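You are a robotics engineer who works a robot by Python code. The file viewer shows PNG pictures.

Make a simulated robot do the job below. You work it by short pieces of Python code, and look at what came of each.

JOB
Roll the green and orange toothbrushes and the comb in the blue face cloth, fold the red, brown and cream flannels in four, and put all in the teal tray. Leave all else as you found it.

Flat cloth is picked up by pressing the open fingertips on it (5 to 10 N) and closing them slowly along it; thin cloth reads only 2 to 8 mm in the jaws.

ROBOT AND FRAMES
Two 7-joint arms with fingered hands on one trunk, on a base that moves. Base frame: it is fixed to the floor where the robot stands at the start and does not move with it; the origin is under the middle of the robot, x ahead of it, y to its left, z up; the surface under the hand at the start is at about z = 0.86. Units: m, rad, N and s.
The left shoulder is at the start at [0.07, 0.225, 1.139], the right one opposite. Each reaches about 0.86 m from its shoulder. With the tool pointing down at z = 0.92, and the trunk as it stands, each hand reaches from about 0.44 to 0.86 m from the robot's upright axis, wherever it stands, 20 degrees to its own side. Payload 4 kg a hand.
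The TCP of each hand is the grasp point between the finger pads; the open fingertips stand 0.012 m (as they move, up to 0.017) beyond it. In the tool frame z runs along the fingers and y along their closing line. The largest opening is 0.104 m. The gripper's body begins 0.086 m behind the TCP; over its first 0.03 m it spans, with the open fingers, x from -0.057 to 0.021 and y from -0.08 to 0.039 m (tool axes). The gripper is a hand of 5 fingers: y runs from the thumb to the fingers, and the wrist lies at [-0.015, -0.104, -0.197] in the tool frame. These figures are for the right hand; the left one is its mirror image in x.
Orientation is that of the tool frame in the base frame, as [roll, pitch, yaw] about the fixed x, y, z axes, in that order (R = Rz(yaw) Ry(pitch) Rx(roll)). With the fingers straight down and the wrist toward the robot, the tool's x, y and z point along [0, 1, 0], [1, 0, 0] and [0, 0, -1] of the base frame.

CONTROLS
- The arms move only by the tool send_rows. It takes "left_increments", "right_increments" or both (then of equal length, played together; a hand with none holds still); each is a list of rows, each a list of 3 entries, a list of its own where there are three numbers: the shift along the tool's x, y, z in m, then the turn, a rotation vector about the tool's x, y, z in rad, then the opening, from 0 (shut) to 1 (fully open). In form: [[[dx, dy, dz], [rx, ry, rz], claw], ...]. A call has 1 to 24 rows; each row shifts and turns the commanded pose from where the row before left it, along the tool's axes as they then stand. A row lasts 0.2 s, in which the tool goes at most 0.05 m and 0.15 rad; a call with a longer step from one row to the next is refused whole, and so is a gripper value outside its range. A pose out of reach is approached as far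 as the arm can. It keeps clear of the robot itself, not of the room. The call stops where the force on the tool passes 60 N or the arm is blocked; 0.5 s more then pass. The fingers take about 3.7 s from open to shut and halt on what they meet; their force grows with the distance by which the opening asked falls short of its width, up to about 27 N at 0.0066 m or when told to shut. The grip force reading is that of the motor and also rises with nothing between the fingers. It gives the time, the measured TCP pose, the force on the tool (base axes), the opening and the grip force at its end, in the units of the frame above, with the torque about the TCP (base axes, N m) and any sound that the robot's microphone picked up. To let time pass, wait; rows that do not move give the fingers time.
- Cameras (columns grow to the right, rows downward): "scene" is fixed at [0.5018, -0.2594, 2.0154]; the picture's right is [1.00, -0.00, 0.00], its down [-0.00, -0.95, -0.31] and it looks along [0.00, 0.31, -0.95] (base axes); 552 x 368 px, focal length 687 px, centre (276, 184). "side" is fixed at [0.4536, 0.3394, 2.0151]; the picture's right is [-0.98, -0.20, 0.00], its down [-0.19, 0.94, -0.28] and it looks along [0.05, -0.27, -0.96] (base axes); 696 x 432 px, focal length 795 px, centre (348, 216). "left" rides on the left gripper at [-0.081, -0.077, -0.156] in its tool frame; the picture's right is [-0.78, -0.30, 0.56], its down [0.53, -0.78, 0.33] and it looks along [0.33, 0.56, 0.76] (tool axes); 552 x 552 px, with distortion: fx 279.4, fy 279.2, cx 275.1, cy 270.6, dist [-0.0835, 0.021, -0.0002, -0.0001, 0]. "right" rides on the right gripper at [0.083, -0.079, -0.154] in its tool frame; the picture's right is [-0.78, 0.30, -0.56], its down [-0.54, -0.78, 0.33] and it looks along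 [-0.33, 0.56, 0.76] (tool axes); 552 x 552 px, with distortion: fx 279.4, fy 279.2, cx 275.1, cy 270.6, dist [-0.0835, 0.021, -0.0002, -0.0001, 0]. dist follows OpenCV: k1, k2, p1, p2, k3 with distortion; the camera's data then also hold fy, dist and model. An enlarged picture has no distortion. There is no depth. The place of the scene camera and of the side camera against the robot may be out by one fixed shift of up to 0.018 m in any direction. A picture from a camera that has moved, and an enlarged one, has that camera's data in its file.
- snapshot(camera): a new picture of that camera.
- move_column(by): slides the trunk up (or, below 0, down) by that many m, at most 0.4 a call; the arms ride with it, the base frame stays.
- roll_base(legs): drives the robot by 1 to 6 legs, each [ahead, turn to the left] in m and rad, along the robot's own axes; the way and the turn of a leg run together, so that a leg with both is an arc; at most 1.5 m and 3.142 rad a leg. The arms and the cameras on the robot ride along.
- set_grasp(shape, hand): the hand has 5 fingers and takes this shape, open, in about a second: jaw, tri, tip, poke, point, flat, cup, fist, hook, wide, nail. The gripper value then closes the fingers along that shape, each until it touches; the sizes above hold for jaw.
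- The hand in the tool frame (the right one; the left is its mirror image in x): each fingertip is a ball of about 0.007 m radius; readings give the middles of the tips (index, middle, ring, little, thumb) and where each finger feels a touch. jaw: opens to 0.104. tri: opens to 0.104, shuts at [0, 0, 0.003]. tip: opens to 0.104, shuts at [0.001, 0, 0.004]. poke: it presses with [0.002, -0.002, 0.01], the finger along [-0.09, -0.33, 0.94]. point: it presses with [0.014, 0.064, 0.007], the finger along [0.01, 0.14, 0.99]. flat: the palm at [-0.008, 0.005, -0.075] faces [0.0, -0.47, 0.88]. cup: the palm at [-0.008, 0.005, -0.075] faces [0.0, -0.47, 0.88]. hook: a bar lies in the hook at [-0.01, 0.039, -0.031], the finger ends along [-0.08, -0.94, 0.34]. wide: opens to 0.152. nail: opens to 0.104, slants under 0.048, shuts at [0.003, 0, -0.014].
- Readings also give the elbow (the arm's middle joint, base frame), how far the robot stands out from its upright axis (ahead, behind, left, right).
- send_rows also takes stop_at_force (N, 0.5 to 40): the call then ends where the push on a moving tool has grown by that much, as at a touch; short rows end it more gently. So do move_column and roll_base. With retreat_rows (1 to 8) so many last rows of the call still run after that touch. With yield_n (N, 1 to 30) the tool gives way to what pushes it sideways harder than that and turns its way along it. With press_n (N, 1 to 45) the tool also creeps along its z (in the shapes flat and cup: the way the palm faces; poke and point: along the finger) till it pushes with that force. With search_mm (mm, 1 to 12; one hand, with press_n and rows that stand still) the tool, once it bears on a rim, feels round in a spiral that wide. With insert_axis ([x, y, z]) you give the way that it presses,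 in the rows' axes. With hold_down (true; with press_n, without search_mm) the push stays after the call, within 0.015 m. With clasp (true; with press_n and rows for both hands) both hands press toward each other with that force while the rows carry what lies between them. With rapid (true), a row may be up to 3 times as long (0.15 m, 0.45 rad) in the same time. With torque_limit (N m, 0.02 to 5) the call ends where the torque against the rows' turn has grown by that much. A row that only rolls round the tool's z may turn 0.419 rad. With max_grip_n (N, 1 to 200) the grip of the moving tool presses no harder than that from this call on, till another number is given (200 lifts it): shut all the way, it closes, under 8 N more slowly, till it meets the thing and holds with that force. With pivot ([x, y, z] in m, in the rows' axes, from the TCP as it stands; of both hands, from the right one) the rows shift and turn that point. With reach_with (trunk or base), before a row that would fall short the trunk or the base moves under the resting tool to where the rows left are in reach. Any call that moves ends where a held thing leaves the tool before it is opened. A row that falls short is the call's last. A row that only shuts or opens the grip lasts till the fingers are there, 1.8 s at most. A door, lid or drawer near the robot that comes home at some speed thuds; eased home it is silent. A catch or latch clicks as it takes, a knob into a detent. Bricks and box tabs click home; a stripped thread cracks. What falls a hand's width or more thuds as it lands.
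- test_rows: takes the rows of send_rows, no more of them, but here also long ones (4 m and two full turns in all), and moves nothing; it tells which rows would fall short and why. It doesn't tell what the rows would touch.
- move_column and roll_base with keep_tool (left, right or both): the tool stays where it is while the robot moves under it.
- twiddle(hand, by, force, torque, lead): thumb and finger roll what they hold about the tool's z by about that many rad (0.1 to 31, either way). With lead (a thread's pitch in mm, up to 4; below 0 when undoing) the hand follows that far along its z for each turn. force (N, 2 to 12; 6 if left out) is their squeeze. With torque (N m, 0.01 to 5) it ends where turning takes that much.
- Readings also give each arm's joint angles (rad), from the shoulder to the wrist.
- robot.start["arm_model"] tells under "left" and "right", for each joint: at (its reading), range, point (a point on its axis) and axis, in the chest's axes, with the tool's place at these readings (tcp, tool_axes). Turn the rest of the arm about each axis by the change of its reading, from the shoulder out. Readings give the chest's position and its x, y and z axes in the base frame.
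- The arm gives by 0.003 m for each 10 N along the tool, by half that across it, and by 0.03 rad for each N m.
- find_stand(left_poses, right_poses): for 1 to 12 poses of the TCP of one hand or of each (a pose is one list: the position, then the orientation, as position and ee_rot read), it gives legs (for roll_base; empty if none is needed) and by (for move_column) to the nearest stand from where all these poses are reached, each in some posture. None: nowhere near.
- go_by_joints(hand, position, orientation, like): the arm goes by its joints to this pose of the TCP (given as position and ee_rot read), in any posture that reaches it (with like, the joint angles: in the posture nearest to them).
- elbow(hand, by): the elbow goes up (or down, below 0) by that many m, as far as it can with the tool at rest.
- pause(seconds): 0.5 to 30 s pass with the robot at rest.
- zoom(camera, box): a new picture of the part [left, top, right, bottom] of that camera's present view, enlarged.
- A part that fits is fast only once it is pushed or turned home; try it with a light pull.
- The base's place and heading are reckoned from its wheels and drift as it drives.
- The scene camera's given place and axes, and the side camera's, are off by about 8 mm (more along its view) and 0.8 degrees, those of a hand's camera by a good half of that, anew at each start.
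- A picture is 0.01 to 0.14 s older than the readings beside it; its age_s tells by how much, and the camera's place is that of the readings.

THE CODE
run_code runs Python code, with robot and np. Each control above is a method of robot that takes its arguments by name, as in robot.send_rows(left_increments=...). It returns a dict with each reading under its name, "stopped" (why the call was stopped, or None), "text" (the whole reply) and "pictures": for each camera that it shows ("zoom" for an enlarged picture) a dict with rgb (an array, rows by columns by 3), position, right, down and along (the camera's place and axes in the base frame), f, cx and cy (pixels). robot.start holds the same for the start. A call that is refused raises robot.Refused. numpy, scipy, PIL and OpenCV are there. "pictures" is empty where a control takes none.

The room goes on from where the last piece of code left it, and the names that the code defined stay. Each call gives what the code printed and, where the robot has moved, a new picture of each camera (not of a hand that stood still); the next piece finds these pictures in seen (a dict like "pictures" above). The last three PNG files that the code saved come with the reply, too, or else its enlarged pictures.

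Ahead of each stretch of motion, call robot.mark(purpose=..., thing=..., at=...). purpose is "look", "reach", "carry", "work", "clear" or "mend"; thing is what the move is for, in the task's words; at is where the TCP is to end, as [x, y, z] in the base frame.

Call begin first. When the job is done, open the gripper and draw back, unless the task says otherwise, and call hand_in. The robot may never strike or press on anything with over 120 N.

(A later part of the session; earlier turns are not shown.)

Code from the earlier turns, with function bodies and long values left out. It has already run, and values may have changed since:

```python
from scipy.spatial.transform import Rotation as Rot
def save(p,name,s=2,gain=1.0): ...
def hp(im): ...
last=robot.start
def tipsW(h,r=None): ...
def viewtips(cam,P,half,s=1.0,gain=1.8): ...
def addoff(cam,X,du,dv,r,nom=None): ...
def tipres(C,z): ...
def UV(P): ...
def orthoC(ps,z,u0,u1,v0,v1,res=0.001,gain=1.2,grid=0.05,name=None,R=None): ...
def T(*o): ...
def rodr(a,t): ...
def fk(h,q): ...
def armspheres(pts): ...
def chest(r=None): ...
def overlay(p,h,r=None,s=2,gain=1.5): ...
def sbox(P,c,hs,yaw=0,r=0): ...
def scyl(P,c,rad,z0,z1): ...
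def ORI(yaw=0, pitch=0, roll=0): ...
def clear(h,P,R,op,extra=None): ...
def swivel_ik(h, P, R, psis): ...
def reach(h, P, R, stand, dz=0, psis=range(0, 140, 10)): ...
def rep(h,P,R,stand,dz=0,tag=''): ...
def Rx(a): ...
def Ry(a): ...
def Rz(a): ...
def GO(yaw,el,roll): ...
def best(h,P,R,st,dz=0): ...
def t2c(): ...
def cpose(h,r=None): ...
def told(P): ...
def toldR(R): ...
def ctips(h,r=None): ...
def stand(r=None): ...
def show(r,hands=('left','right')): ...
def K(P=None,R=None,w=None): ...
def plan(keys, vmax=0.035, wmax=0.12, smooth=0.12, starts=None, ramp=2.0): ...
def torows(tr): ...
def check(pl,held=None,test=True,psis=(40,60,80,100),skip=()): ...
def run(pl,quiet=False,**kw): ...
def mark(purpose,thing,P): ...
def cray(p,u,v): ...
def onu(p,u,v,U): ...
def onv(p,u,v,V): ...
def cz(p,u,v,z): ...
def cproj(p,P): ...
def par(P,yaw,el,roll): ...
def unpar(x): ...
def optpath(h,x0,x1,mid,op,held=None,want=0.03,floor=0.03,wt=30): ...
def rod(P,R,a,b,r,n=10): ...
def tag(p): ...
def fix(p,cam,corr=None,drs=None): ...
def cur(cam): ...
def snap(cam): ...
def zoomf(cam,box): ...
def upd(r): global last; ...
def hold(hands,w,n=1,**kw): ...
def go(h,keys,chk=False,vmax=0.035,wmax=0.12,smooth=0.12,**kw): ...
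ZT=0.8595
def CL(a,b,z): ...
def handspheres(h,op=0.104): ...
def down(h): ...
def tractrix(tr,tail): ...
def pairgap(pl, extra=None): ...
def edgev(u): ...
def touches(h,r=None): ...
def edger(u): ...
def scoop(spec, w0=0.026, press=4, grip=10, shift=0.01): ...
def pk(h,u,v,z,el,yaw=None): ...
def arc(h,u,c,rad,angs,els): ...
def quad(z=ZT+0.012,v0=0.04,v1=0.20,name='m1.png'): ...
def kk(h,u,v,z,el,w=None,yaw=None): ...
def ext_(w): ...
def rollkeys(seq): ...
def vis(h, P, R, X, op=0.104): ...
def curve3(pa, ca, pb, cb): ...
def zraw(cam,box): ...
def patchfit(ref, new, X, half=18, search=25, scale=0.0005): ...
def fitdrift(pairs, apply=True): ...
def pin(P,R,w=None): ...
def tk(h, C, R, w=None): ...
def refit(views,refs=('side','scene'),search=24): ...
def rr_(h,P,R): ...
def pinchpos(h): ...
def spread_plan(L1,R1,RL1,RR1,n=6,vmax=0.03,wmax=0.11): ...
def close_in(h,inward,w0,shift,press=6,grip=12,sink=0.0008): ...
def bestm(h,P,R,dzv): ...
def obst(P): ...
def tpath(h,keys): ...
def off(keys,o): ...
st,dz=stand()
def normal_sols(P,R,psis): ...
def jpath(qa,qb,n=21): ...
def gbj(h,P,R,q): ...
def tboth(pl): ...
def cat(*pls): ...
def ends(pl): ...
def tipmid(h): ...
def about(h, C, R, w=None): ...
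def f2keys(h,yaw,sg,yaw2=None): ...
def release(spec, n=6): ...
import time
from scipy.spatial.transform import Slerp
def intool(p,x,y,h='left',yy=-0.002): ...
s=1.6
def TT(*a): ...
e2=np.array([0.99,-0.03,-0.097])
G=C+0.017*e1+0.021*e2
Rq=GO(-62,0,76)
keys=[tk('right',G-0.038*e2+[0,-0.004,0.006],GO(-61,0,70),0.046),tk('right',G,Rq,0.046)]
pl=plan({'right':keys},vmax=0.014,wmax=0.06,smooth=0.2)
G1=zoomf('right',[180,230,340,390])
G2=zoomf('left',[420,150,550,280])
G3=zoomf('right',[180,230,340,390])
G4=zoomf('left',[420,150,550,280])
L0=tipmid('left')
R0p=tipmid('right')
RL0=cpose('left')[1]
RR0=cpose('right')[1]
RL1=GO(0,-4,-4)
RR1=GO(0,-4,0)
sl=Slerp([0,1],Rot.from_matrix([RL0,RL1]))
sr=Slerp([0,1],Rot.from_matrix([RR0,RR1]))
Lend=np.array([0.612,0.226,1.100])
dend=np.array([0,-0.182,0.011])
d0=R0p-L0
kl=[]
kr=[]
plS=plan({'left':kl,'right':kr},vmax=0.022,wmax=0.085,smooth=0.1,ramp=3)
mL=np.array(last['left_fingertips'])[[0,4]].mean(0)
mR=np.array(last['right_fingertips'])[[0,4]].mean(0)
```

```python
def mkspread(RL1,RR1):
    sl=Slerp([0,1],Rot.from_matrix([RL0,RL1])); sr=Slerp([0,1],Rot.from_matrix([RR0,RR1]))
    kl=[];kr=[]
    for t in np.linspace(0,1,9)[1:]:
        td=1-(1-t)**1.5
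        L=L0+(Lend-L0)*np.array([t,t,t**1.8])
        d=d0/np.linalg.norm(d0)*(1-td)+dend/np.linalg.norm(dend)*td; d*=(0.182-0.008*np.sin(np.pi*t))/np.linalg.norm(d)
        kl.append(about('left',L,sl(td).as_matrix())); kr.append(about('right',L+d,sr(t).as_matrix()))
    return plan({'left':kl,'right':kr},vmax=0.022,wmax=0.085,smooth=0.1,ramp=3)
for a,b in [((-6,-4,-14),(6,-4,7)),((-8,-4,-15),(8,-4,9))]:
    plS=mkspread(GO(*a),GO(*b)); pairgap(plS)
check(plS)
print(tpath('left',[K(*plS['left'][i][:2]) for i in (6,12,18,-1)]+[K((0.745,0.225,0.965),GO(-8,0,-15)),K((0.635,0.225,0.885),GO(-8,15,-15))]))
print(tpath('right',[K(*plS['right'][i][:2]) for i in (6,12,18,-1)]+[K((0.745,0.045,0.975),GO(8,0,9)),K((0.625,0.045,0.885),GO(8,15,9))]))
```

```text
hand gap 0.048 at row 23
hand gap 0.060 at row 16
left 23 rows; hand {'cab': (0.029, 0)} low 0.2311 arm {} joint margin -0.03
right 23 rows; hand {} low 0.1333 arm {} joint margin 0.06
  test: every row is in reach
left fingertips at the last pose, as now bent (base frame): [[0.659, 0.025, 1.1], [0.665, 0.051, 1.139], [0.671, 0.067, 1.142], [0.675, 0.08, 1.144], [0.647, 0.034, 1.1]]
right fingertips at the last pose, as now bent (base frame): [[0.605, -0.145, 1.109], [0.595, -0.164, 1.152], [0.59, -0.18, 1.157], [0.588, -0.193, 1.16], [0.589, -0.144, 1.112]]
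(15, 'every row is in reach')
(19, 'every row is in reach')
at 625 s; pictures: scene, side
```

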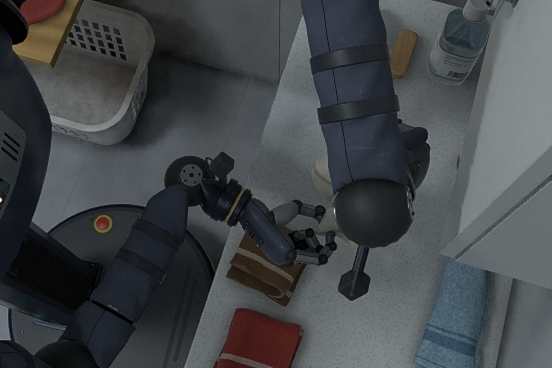

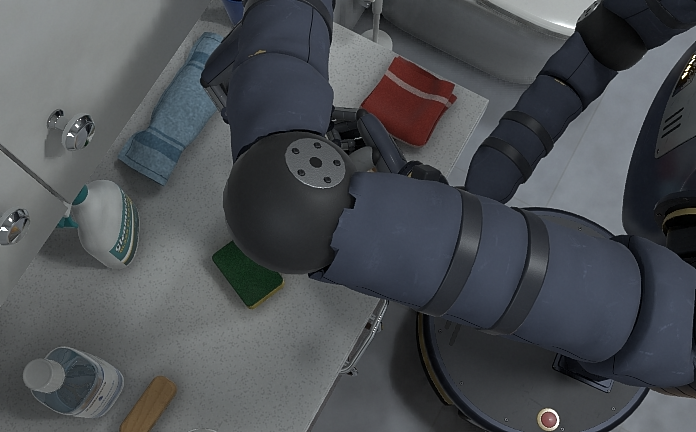

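```python
RLf=GO(-6,-4,-12); RRf=GO(6,-4,5)
plS=mkspread(RLf,RRf); pairgap(plS); t=tboth(plS); print(t[0])
if t[0].startswith('every'):
    mark('work','cream flannel',plS['left'][-1][0])
    r=run(plS)
    time.sleep(1.0)
    H1=fix(tag(robot.snapshot(camera='right')['pictures']['right']),'right'); save(H1,'a1.png',1.6,1.3)
    H2=fix(tag(robot.snapshot(camera='left')['pictures']['left']),'left'); save(H2,'a2.png',1.6,1.6)
    print(tipmid('left'),tipmid('right'))
```

```text
hand gap 0.037 at row 23
every row is in reach
t 629.4 stopped: None
 left: P [0.6128 0.2285 1.0855] yaw/el/roll -5.5 -4.1 -11.9 F [0.2, 0.3, 1.2] w 0.0004 g 12.2 elbow [0.34 0.51 1.4 ]
 right: P [0.6113 0.0421 1.0955] yaw/el/roll 5.7 -3.7 5.1 F [1.6, -0.9, 0.2] w 0.0011 g 12.5 elbow [ 0.45 -0.3   1.23]
[0.6126 0.227  1.1012] [0.6107 0.0461 1.111 ]
at 630 s; pictures: scene, right, left, side, a1.png, a2.png
```

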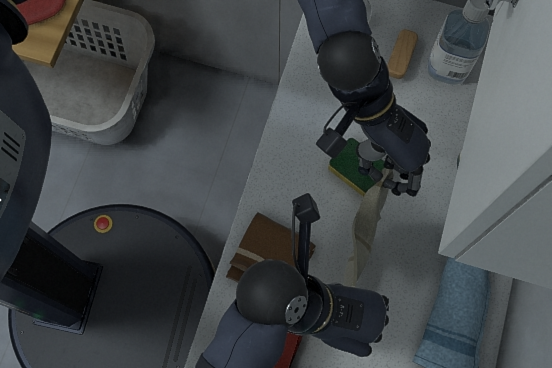

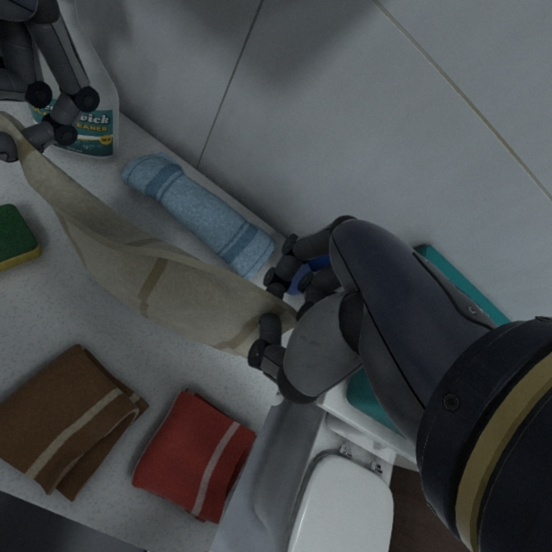

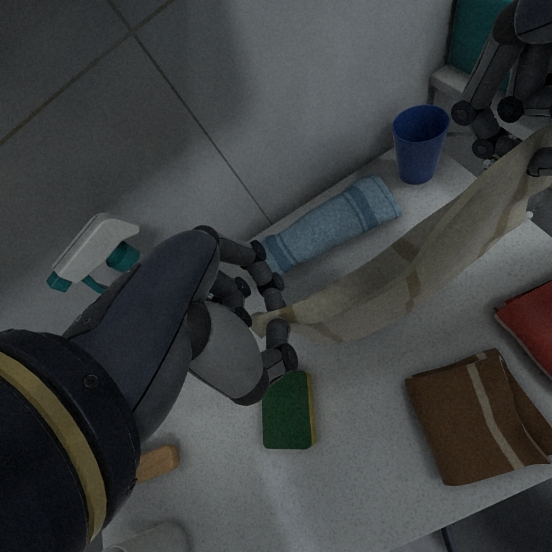

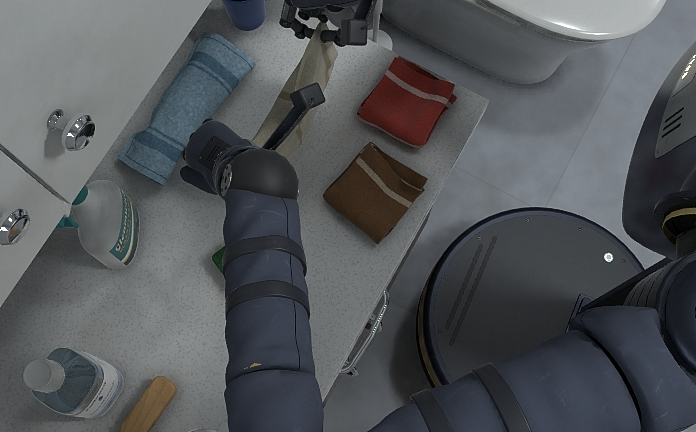

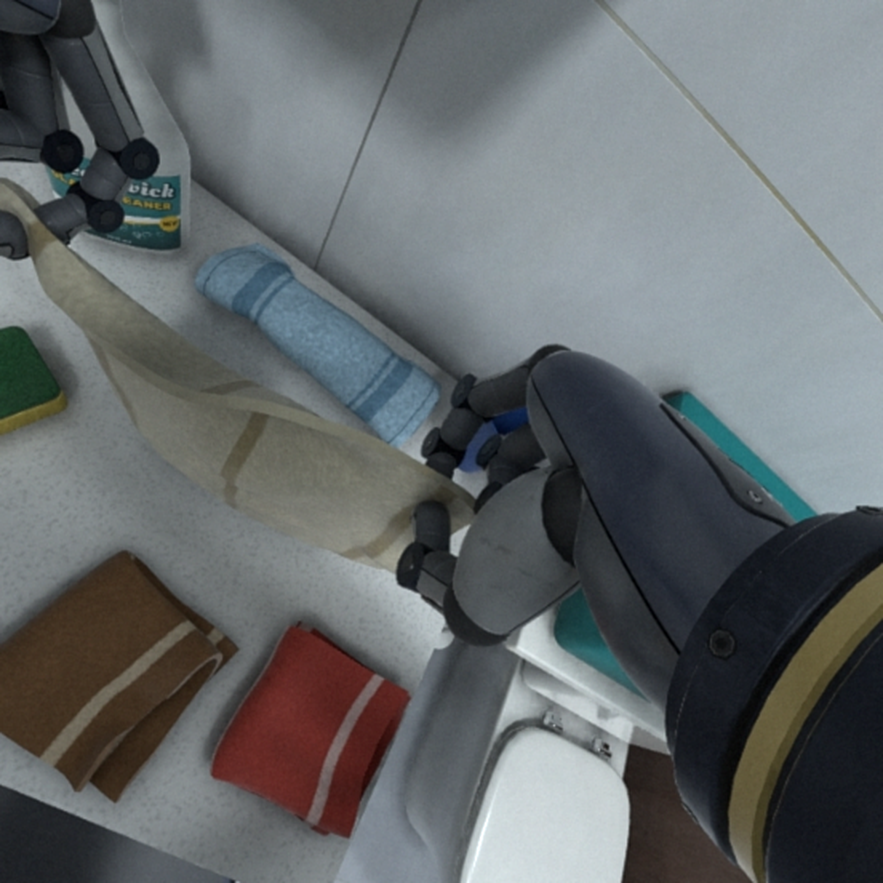

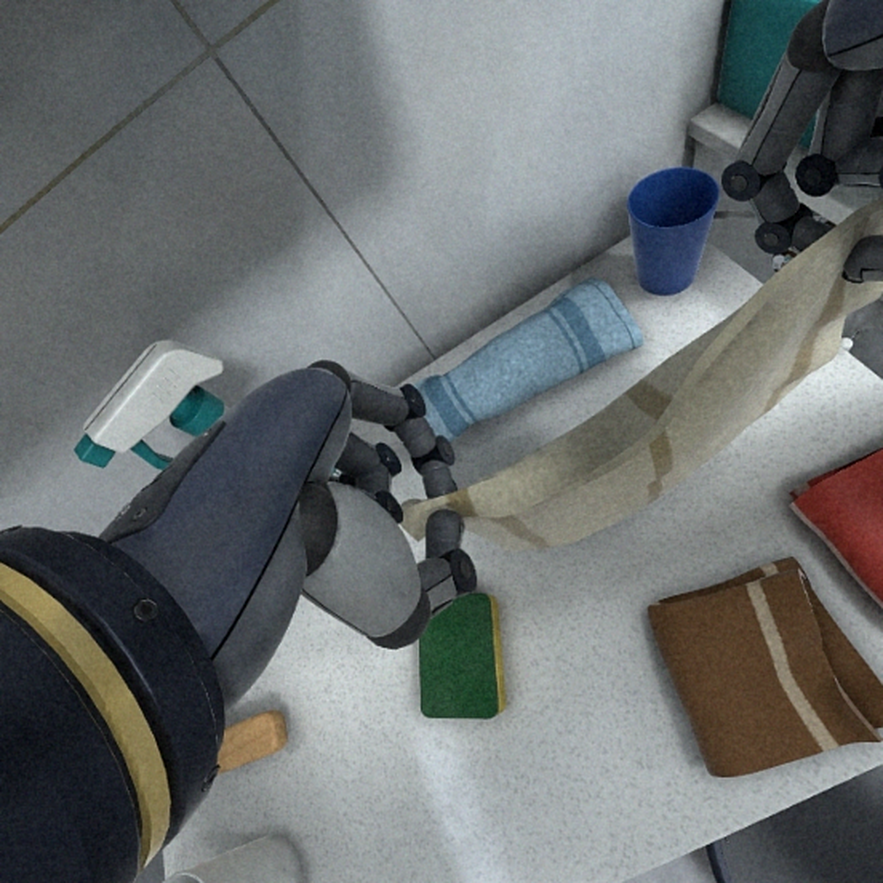

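```python
H3=zoomf('right',[0,90,300,390]); save(H3,'a1.png',1.6,1.6)
H4=zoomf('left',[240,100,552,412]); save(H4,'a2.png',1.6,1.8)
H5=zoomf('scene',[300,150,440,300]); save(H5,'a3.png',1.6,1.6)
```

```text
at 630 s; pictures: a1.png, a2.png, a3.png
```

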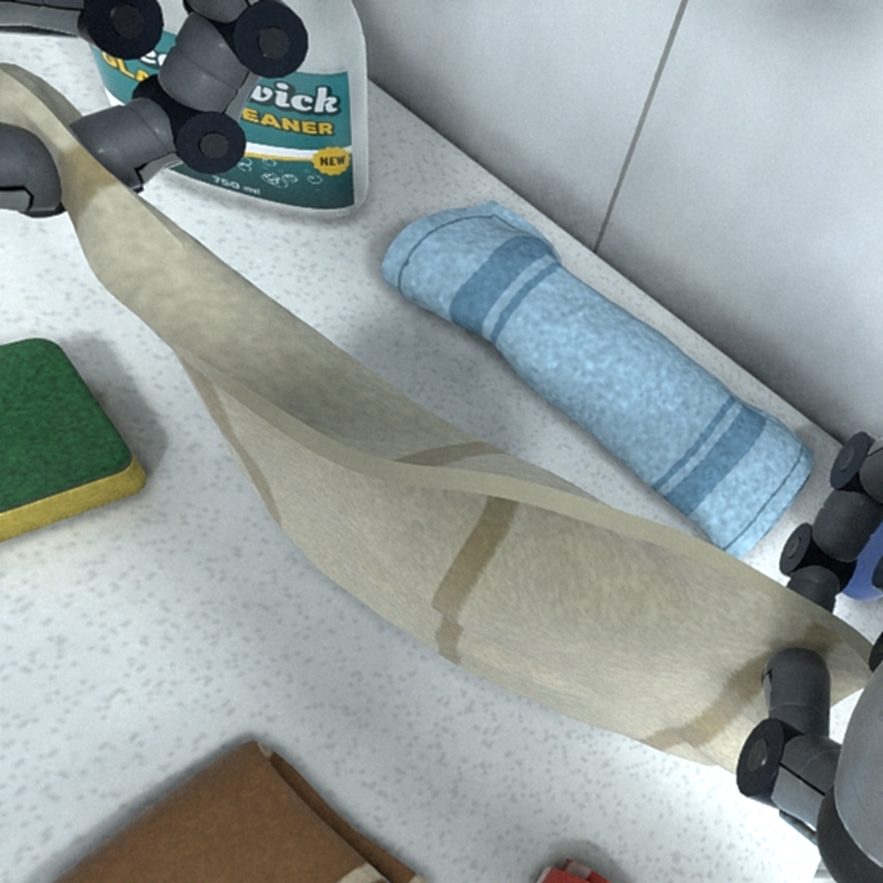

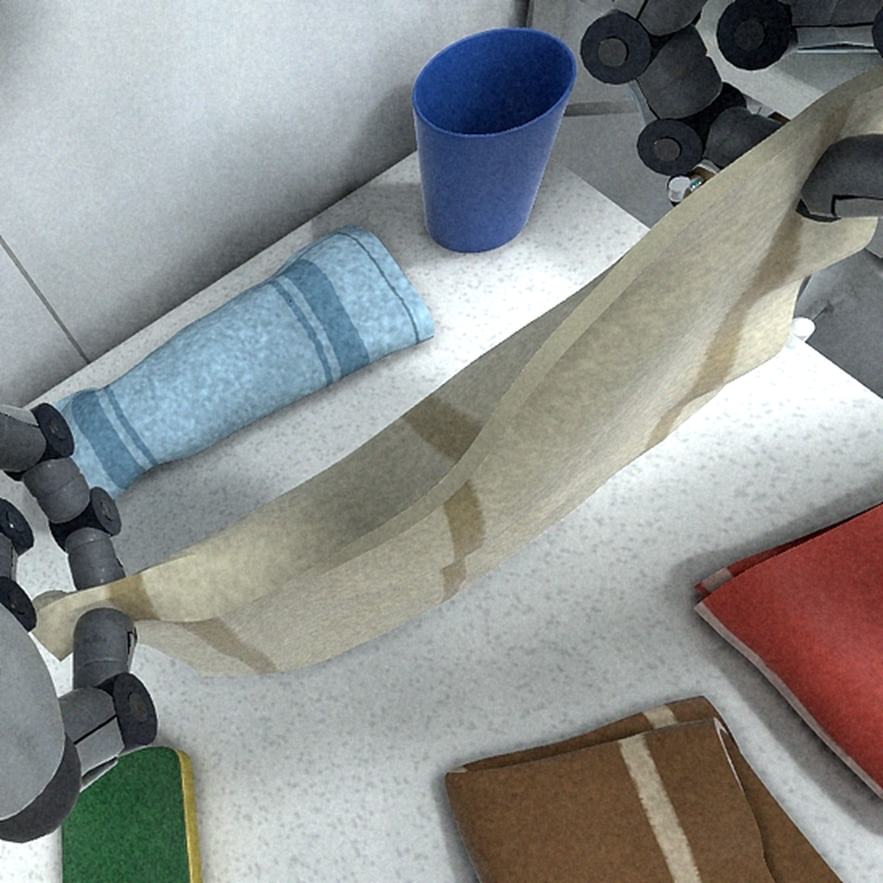

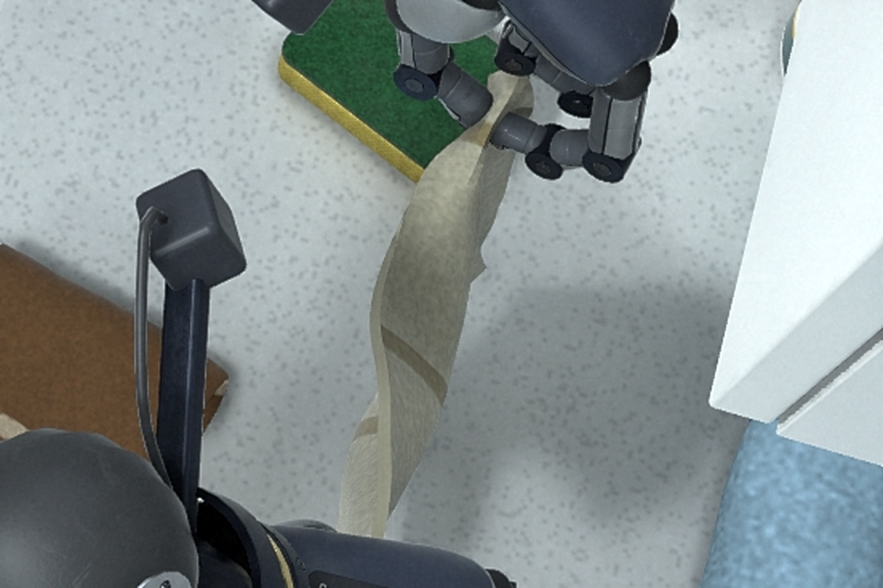

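```python
print('mid',TT((H3,452,660),(H4,450,597)))
print('right stripe',TT((H3,665,745),(H4,655,445)))
print('left stripe',TT((H3,278,520),(H4,265,670)))
print('left corner',TT((H5,486,267),(H4,195,672)))
print('top mid',TT((H3,502,497),(H4,457,492),(H5,378,330)))
```

```text
mid (array([0.6096, 0.1192, 0.9027]), [0.0004, 0.0004])
right stripe (array([0.6156, 0.0262, 0.945 ]), [0.0017, 0.0017])
left stripe (array([0.6215, 0.2107, 0.903 ]), [0.0002, 0.0002])
left corner (array([0.643 , 0.2438, 0.8768]), [0.0023, 0.0023])
top mid (array([0.5983, 0.1335, 1.0986]), [0.0154, 0.0083, 0.0079])
at 630 s; pictures: none, as the robot has not moved
```

```python
RLg=GO(-6,4,-12); RRg=GO(6,4,5)
kl=[about('left',(0.613,0.227,1.072),RLf),about('left',(0.668,0.224,1.026),GO(-6,0,-12)),about('left',(0.737,0.221,0.970),RLg)]
kr=[about('right',(0.613,0.041,1.079),RRf),about('right',(0.670,0.037,1.033),GO(6,0,5)),about('right',(0.741,0.034,0.977),RRg)]
plL=plan({'left':kl,'right':kr},vmax=0.014,wmax=0.06,smooth=0.3,ramp=2)
check(plL); pairgap(plL)
```

```text
left 17 rows; hand {'spray': (0.028, 17)} low 0.1010 arm {} joint margin 0.62
right 17 rows; hand {} low 0.1082 arm {} joint margin 0.63
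  test: every row is in reach
left fingertips at the last pose, as now bent (base frame): [[0.775, -0.019, 0.969], [0.775, 0.008, 1.008], [0.78, 0.024, 1.012], [0.784, 0.037, 1.014], [0.763, -0.009, 0.969]]
right fingertips at the last pose, as now bent (base frame): [[0.725, -0.193, 0.977], [0.709, -0.21, 1.019], [0.704, -0.226, 1.025], [0.701, -0.238, 1.029], [0.71, -0.193, 0.977]]
hand gap 0.036 at row 0
at 630 s; pictures: scene, side
```

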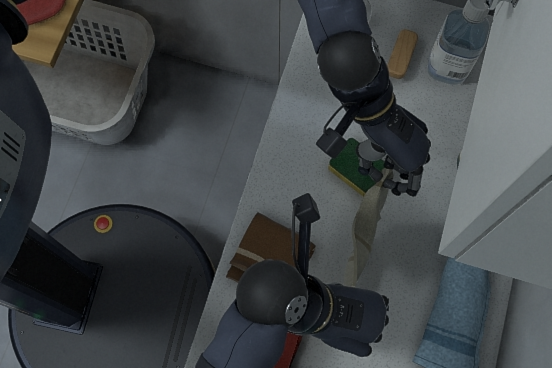

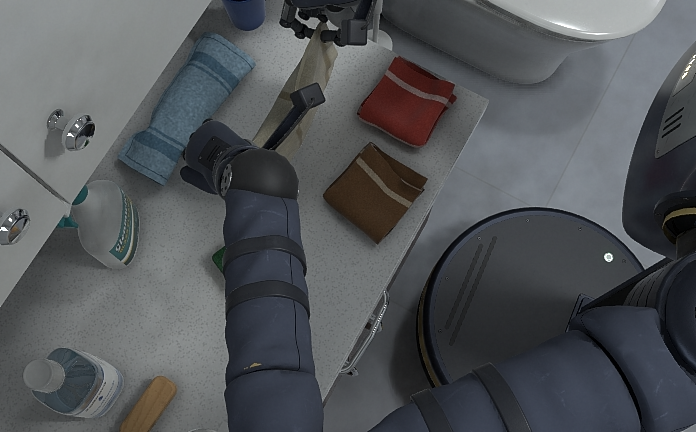

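```python
r=run(plL)
I1=fix(tag(robot.snapshot(camera='right')['pictures']['right']),'right'); save(I1,'a1.png',1.6,1.4)
I2=fix(tag(robot.snapshot(camera='left')['pictures']['left']),'left'); save(I2,'a2.png',1.6,1.7)
I3=zoomf('scene',[310,170,460,320]); save(I3,'a3.png',1.6,1.6)
```

```text
t 634.0 stopped: None
 left: P [0.7386 0.2213 0.9538] yaw/el/roll -6.2 3.8 -12.1 F [-0.7, -0.5, -0.3] w 0.0004 g 12.0 elbow [0.41 0.42 1.31]
 right: P [0.7432 0.0297 0.9616] yaw/el/roll 6.0 3.9 5.1 F [0.1, -0.5, -0.5] w 0.0011 g 12.2 elbow [ 0.44 -0.26  1.21]
at 634 s; pictures: scene, right, left, side, a1.png, a2.png, a3.png
```

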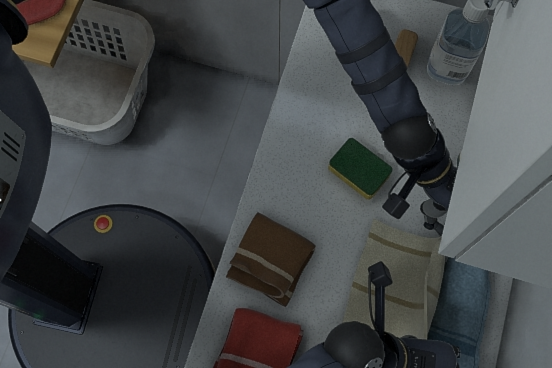

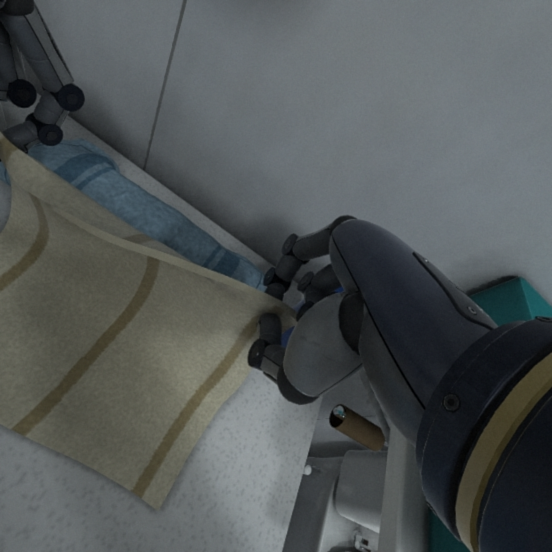

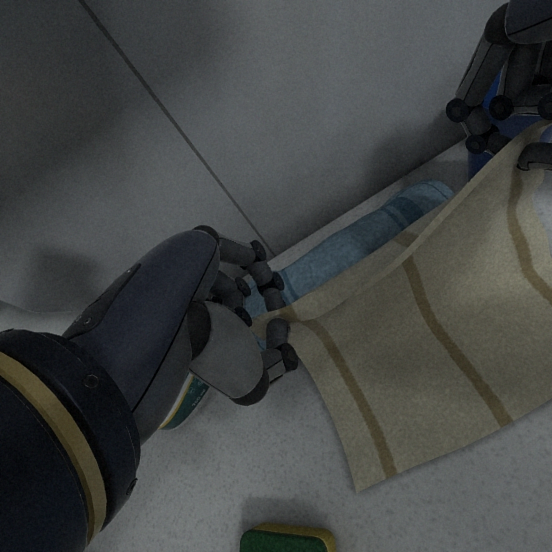

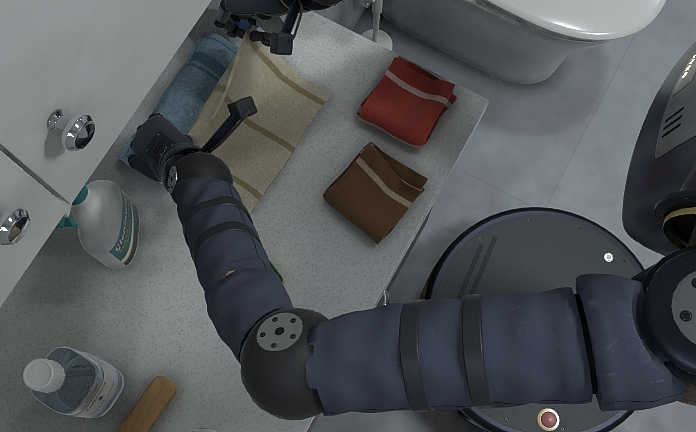

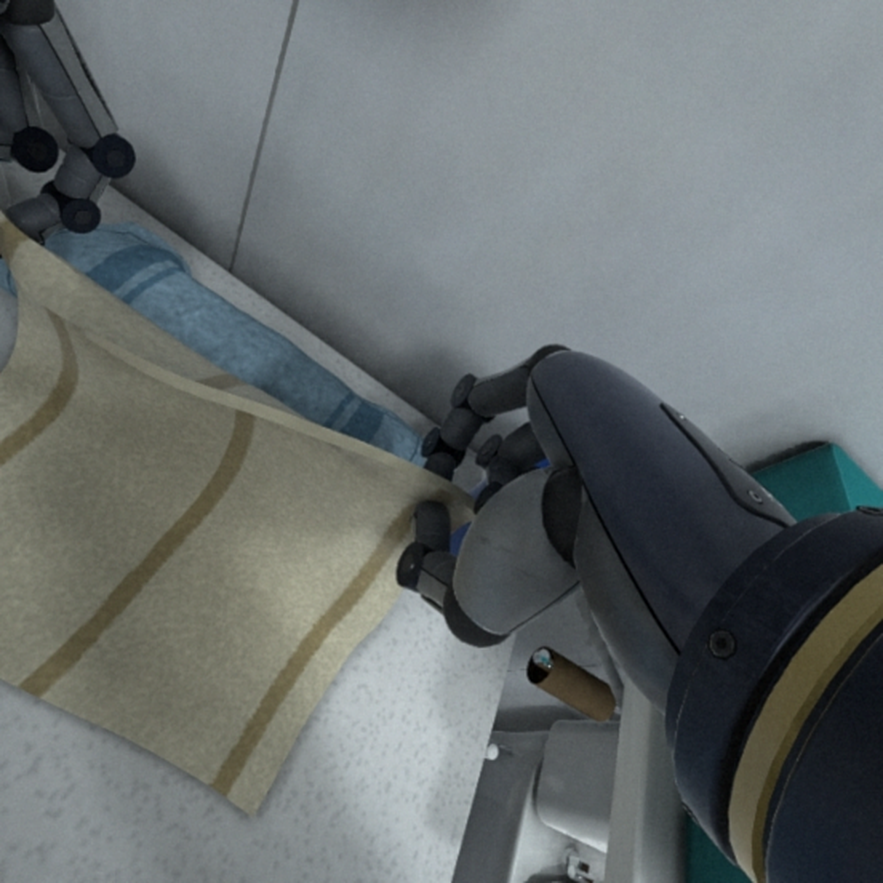

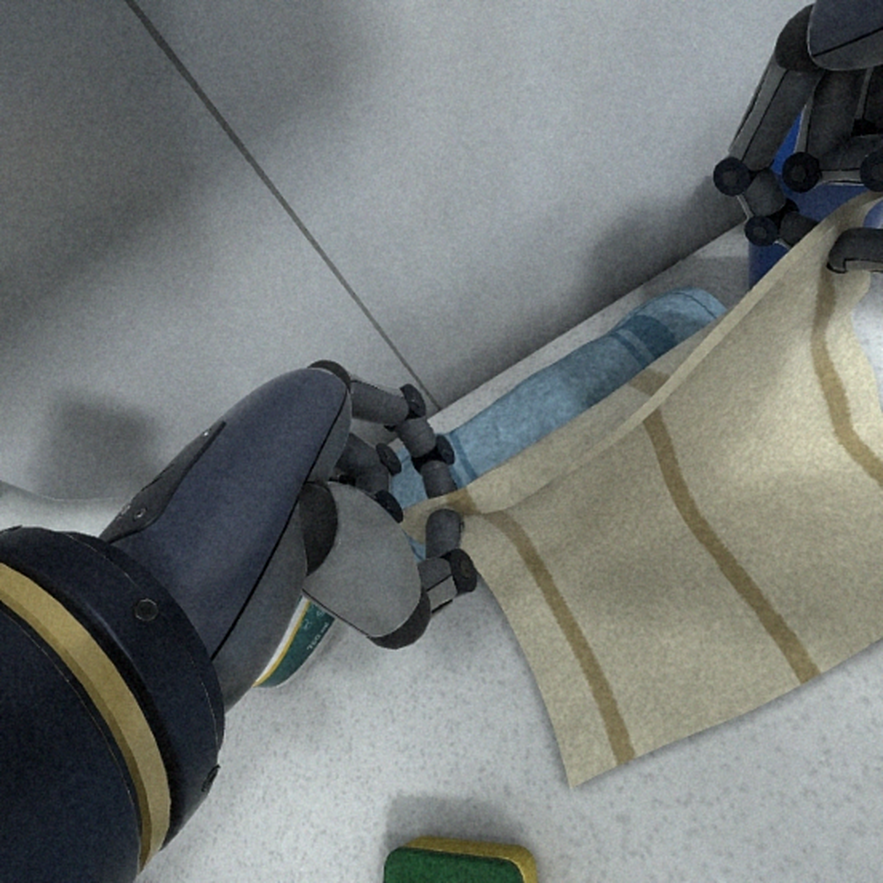

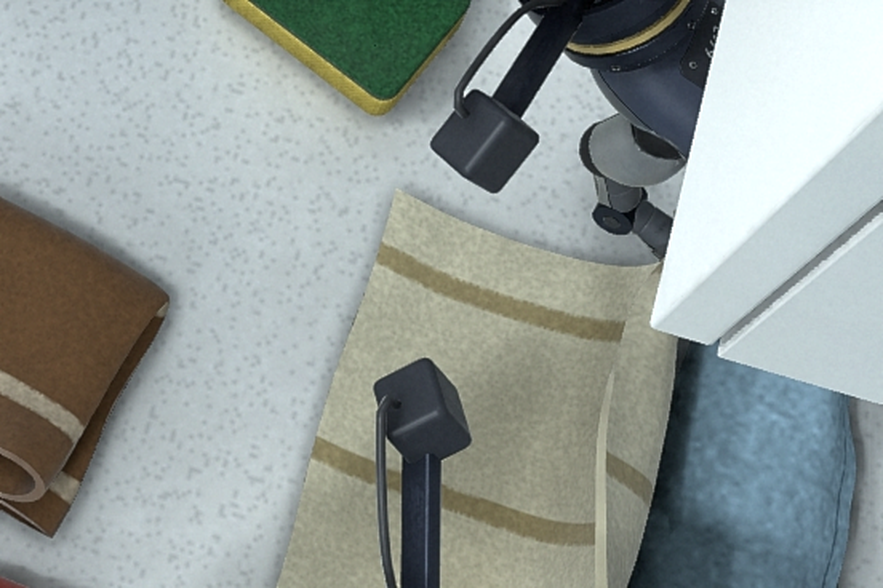

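```python
zc=ZT+0.004
print('L corner',cz(I2,571/s,787/s,zc).round(4),cz(I3,398/s,188/s,zc).round(4),TT((I2,571,787),(I3,398,188)))
print('R corner',cz(I1,254/s,815/s,zc).round(4))
print('mid',cz(I1,32/s,692/s,zc).round(4),cz(I2,810/s,679/s,zc).round(4),cz(I3,314/s,447/s,zc).round(4))
print('L stripe',cz(I2,625/s,762/s,zc).round(4),'R stripe',cz(I1,220/s,790/s,zc).round(4))
print('L side',cz(I2,545/s,700/s,zc).round(4),'R side',cz(I1,310/s,720/s,zc).round(4))
print('top mid',TT((I1,245,412),(I2,650,412)))
print('stripe L top', TT((I1,5,225),(I2,470,512)))
print(tipmid('left'),tipmid('right'))
```

```text
L corner [0.6289 0.2419 0.8635] [0.6302 0.2424 0.8635] (array([0.6295, 0.2397, 0.8729]), [0.0002, 0.0002])
R corner [0.6192 0.0108 0.8635]
mid [0.6238 0.1201 0.8635] [0.6235 0.1222 0.8635] [0.6245 0.1219 0.8635]
L stripe [0.6283 0.2134 0.8635] R stripe [0.6222 0.0302 0.8635]
L side [0.667  0.2352 0.8635] R side [0.6628 0.0066 0.8635]
top mid (array([0.7459, 0.118 , 0.9362]), [0.0034, 0.0034])
stripe L top (array([0.7279, 0.2088, 0.9785]), [0.0043, 0.0043])
[0.7362 0.2201 0.9693] [0.7405 0.0335 0.9769]
at 634 s; pictures: none, as the robot has not moved
```

```python
RLe=GO(-6,18,-12); RRe=GO(3,15,5)
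kl=[about('left',(0.705,0.221,0.957),GO(-6,9,-12)),about('left',(0.678,0.222,0.928),GO(-6,15,-12)),about('left',(0.668,0.2225,0.898),RLe)]
kr=[about('right',(0.698,0.033,0.963),GO(5,8,5)),about('right',(0.663,0.034,0.932),GO(4,13,5)),about('right',(0.650,0.035,0.899),RRe)]
plB=plan({'left':kl,'right':kr},vmax=0.014,wmax=0.06,smooth=0.3,ramp=2)
check(plB); pairgap(plB); t=tboth(plB)
if t[0].startswith('every'):
    mark('work','cream flannel',plB['left'][-1][0])
    r=run(plB)
    J1=fix(tag(robot.snapshot(camera='right')['pictures']['right']),'right'); save(J1,'a1.png',1.6,1.4)
    J2=fix(tag(robot.snapshot(camera='left')['pictures']['left']),'left'); save(J2,'a2.png',1.6,1.7)
    J3=zoomf('scene',[310,190,470,350]); save(J3,'a3.png',1.6,1.6)
```

```text
left 11 rows; hand {'spray': (0.029, 1), 'sponge': (0.029, 11)} low 0.0236 arm {} joint margin 0.96
right 11 rows; hand {} low 0.0268 arm {} joint margin 0.73
  test: every row is in reach
left fingertips at the last pose, as now bent (base frame): [[0.711, 0.004, 0.9], [0.702, 0.035, 0.935], [0.707, 0.051, 0.938], [0.71, 0.064, 0.939], [0.7, 0.013, 0.895]]
right fingertips at the last pose, as now bent (base frame): [[0.639, -0.164, 0.9], [0.615, -0.179, 0.94], [0.607, -0.194, 0.945], [0.603, -0.206, 0.949], [0.624, -0.164, 0.898]]
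hand gap 0.048 at row 0
t 636.7 stopped: None
 left: P [0.6749 0.2234 0.8835] yaw/el/roll -6.1 18.1 -12.0 F [0.8, -0.9, 0.0] w 0.0004 g 12.0 elbow [0.3  0.44 1.18]
 right: P [0.6562 0.0315 0.8842] yaw/el/roll 2.9 14.8 5.0 F [0.7, -1.4, -0.1] w 0.0011 g 12.0 elbow [ 0.37 -0.27  1.14]
at 637 s; pictures: scene, right, left, side, a1.png, a2.png, a3.png
```

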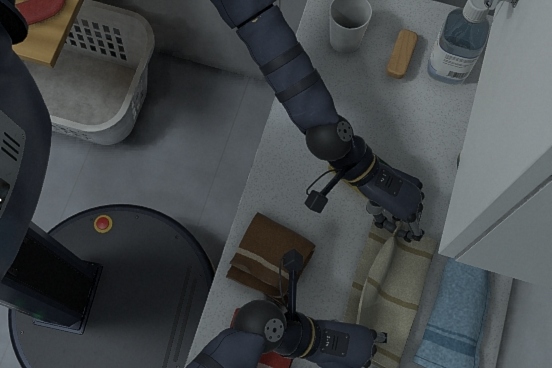

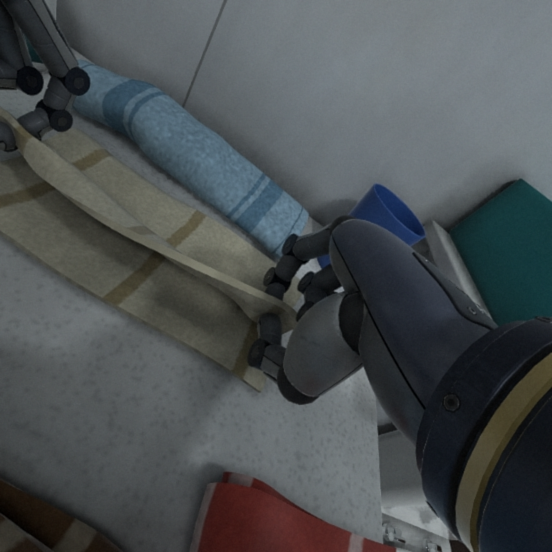

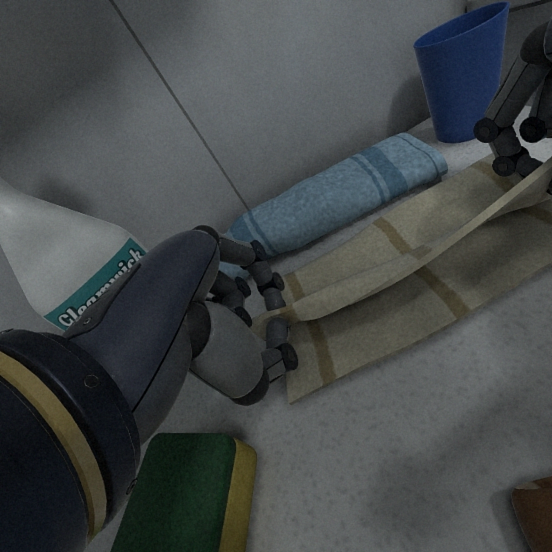

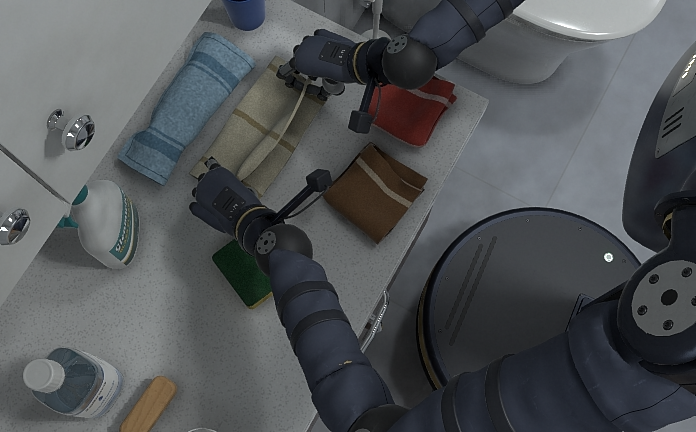

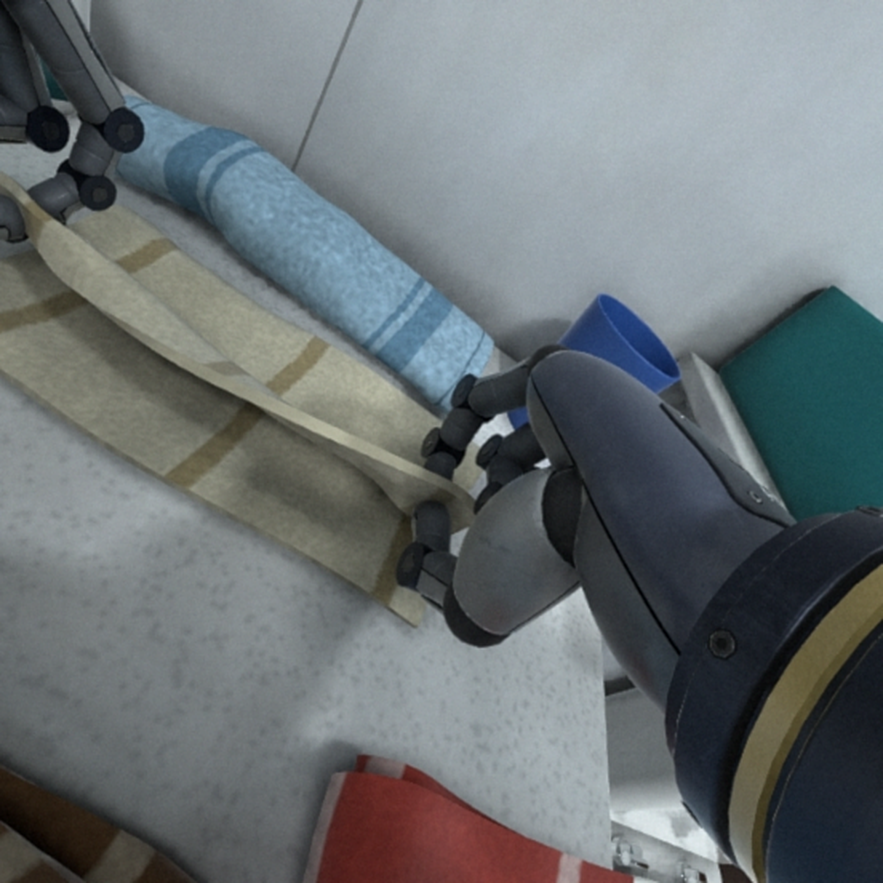

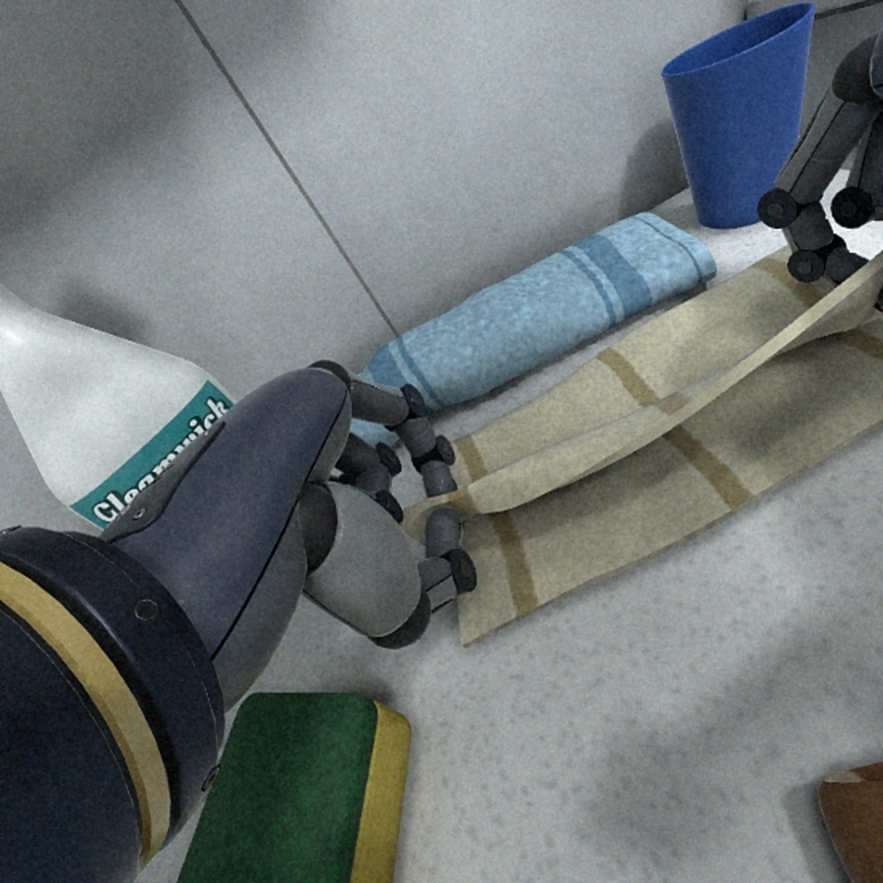

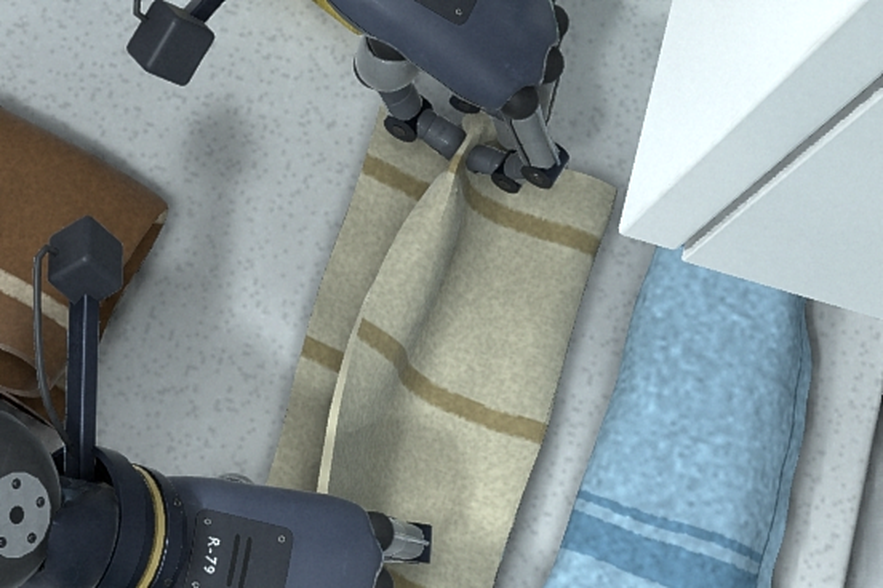

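```python
for q in [(614,188),(597,245),(545,432),(500,575)]: print('fold',cz(J3,q[0]/s,q[1]/s,0.869).round(4))
for q in [(381,112),(364,163),(303,350),(272,475)]: print('edge',cz(J3,q[0]/s,q[1]/s,zc).round(4))
print(cz(J2,465/s,645/s,zc).round(4),cz(J1,418/s,628/s,zc).round(4))
K1=zoomf('left',[230,250,370,390]); save(K1,'a1.png',1.6,2.2)
K2=zoomf('right',[0,90,140,230]); save(K2,'a2.png',1.6,1.8)
```

```text
fold [0.7416 0.2325 0.869 ]
fold [0.7401 0.2043 0.869 ]
fold [0.737  0.1148 0.869 ]
fold [0.7325 0.0485 0.869 ]
edge [0.6308 0.2379 0.8635]
edge [0.6293 0.212  0.8635]
edge [0.6248 0.1199 0.8635]
edge [0.6261 0.0619 0.8635]
[0.6292 0.2412 0.8635] [0.6193 0.0106 0.8635]
at 637 s; pictures: a1.png, a2.png
```

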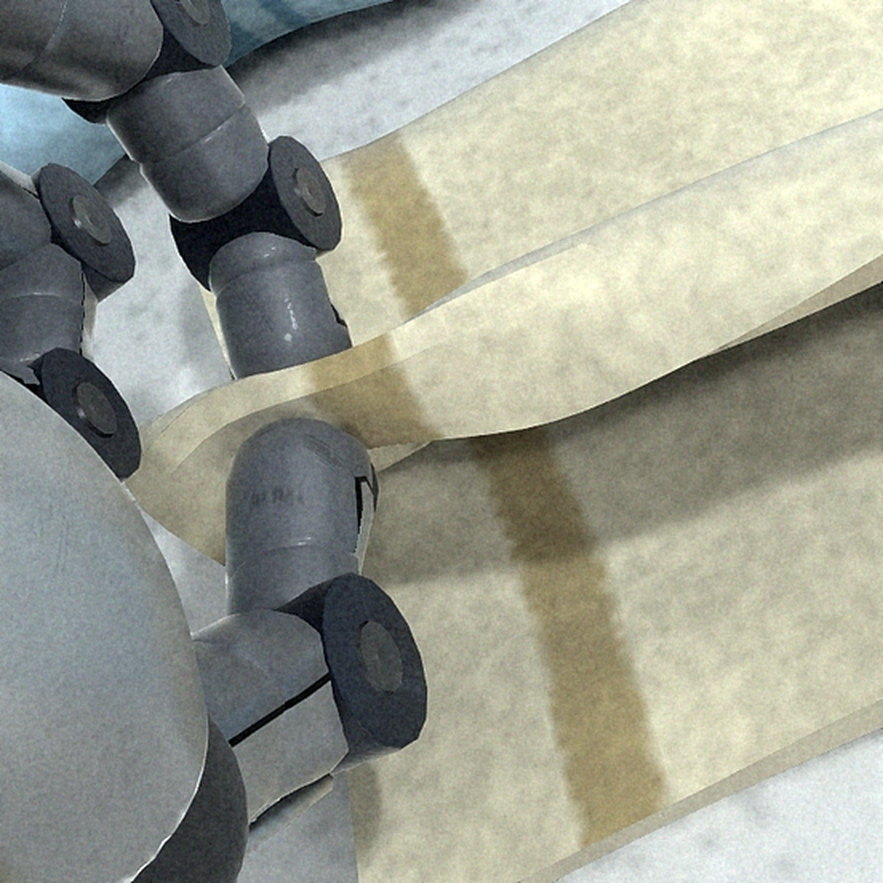

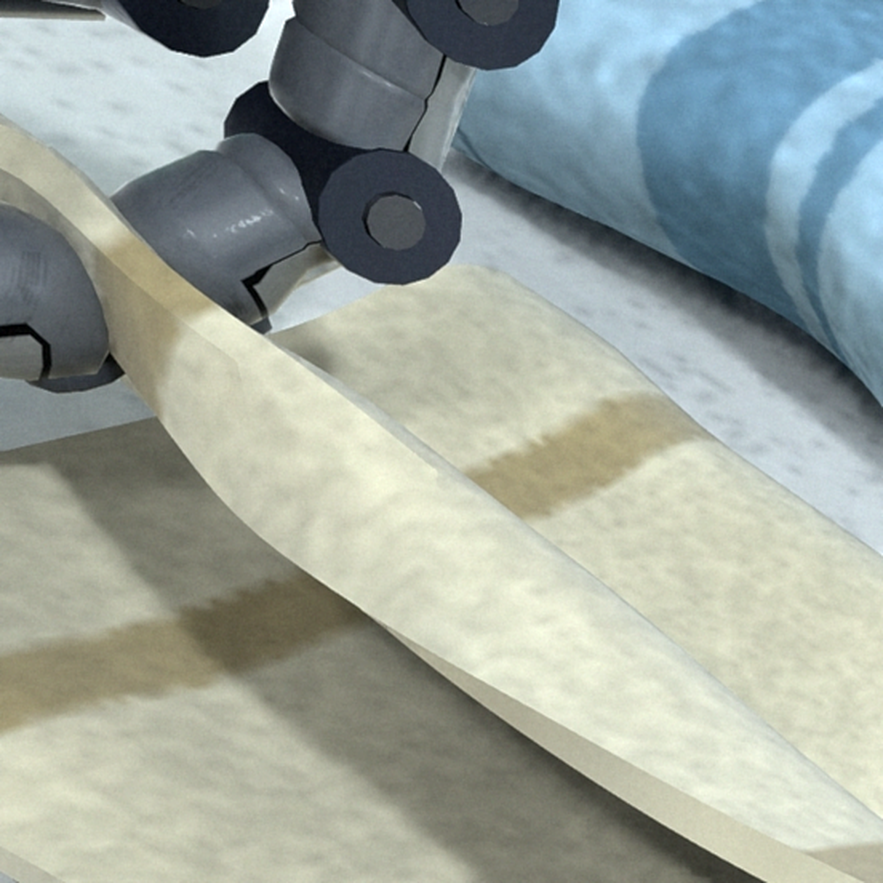

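```python
def armclear(h,P,R,w,dzv,psis=(20,40,60,80,100)):
    d,lo=clear(h,np.array(P,float),R,w); out={k:round(v,3) for k,v in d.items() if v<0.04 and k!='vanity'}
    sol,_=reach(h,np.array(P,float),R,st,dzv,psis); res=[]
    for psi,q,mg,j,E,Wr in sol:
        A=armspheres(fk(h,q)[2]@Rz(st[2]).T+np.array([st[0],st[1],1.1385+dzv]))
        a={k:round(float((v-A[:,3]).min()),3) for k,v in obst(A[:,:3]).items()}; a={k:v for k,v in a.items() if v<0.04}
        res.append((psi,round(float(mg),2),a))
    return out,res
for dzv in (0.26,0.12):
    print('dz',dzv)
    print(' R pick',armclear('right',(0.672,0.027,0.860),GO(86,5,0),0.04,dzv))
    print(' R pick yaw70',armclear('right',(0.672,0.027,0.860),GO(70,5,0),0.04,dzv))
    print(' R end',armclear('right',(0.685,0.20,0.883),GO(86,-17,0),0.01,dzv))
    print(' L pick',armclear('left',(0.672,0.027,0.860),GO(-94,-5,0),0.04,dzv))
    print(' L end',armclear('left',(0.68,0.20,0.883),GO(-94,15,0),0.01,dzv))
    print(' L rel',armclear('left',(0.68,0.23,0.895),GO(-94,12,0),0.036,dzv))
```

```text
dz 0.26
 R pick ({'tray': 0.012}, [(20, 0.44, {'tray': 0.001}), (40, 0.53, {'tray': -0.002}), (60, 0.59, {'tray': -0.004}), (80, 0.62, {'tray': -0.003}), (100, 0.39, {'tray': -0.001})])
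 R pick yaw70 ({'tray': 0.015}, [(20, 0.48, {'tray': 0.009}), (40, 0.6, {'tray': 0.004}), (60, 0.69, {'tray': -0.0}), (80, 0.73, {'tray': -0.002}), (100, 0.63, {'tray': -0.0})])
 R end ({}, [])
 L pick ({}, [])
 L end ({'spray': 0.013}, [])
 L rel ({'spray': 0.012}, [])
dz 0.12
 R pick ({'tray': 0.012}, [(20, 0.52, {'shelf': 0.039, 'tray': -0.004}), (40, 0.68, {'tray': -0.011}), (60, 0.8, {'tray': -0.016}), (80, 0.87, {'tray': -0.018}), (100, 0.69, {'tray': -0.015})])
 R pick yaw70 ({'tray': 0.015}, [(20, 0.54, {'tray': 0.006}), (40, 0.72, {'tray': -0.002}), (60, 0.86, {'tray': -0.009}), (80, 0.93, {'tray': -0.014}), (100, 0.73, {'tray': -0.012})])
 R end ({}, [])
 L pick ({}, [(20, 0.29, {}), (40, 0.4, {}), (60, 0.47, {}), (80, 0.5, {}), (100, 0.49, {})])
 L end ({'spray': 0.013}, [(20, 0.34, {}), (40, 0.47, {}), (60, 0.6, {}), (80, 0.64, {}), (100, 0.29, {})])
 L rel ({'spray': 0.012}, [(20, 0.29, {}), (40, 0.42, {}), (60, 0.56, {}), (80, 0.68, {}), (100, 0.35, {})])
at 637 s; pictures: none, as the robot has not moved
```

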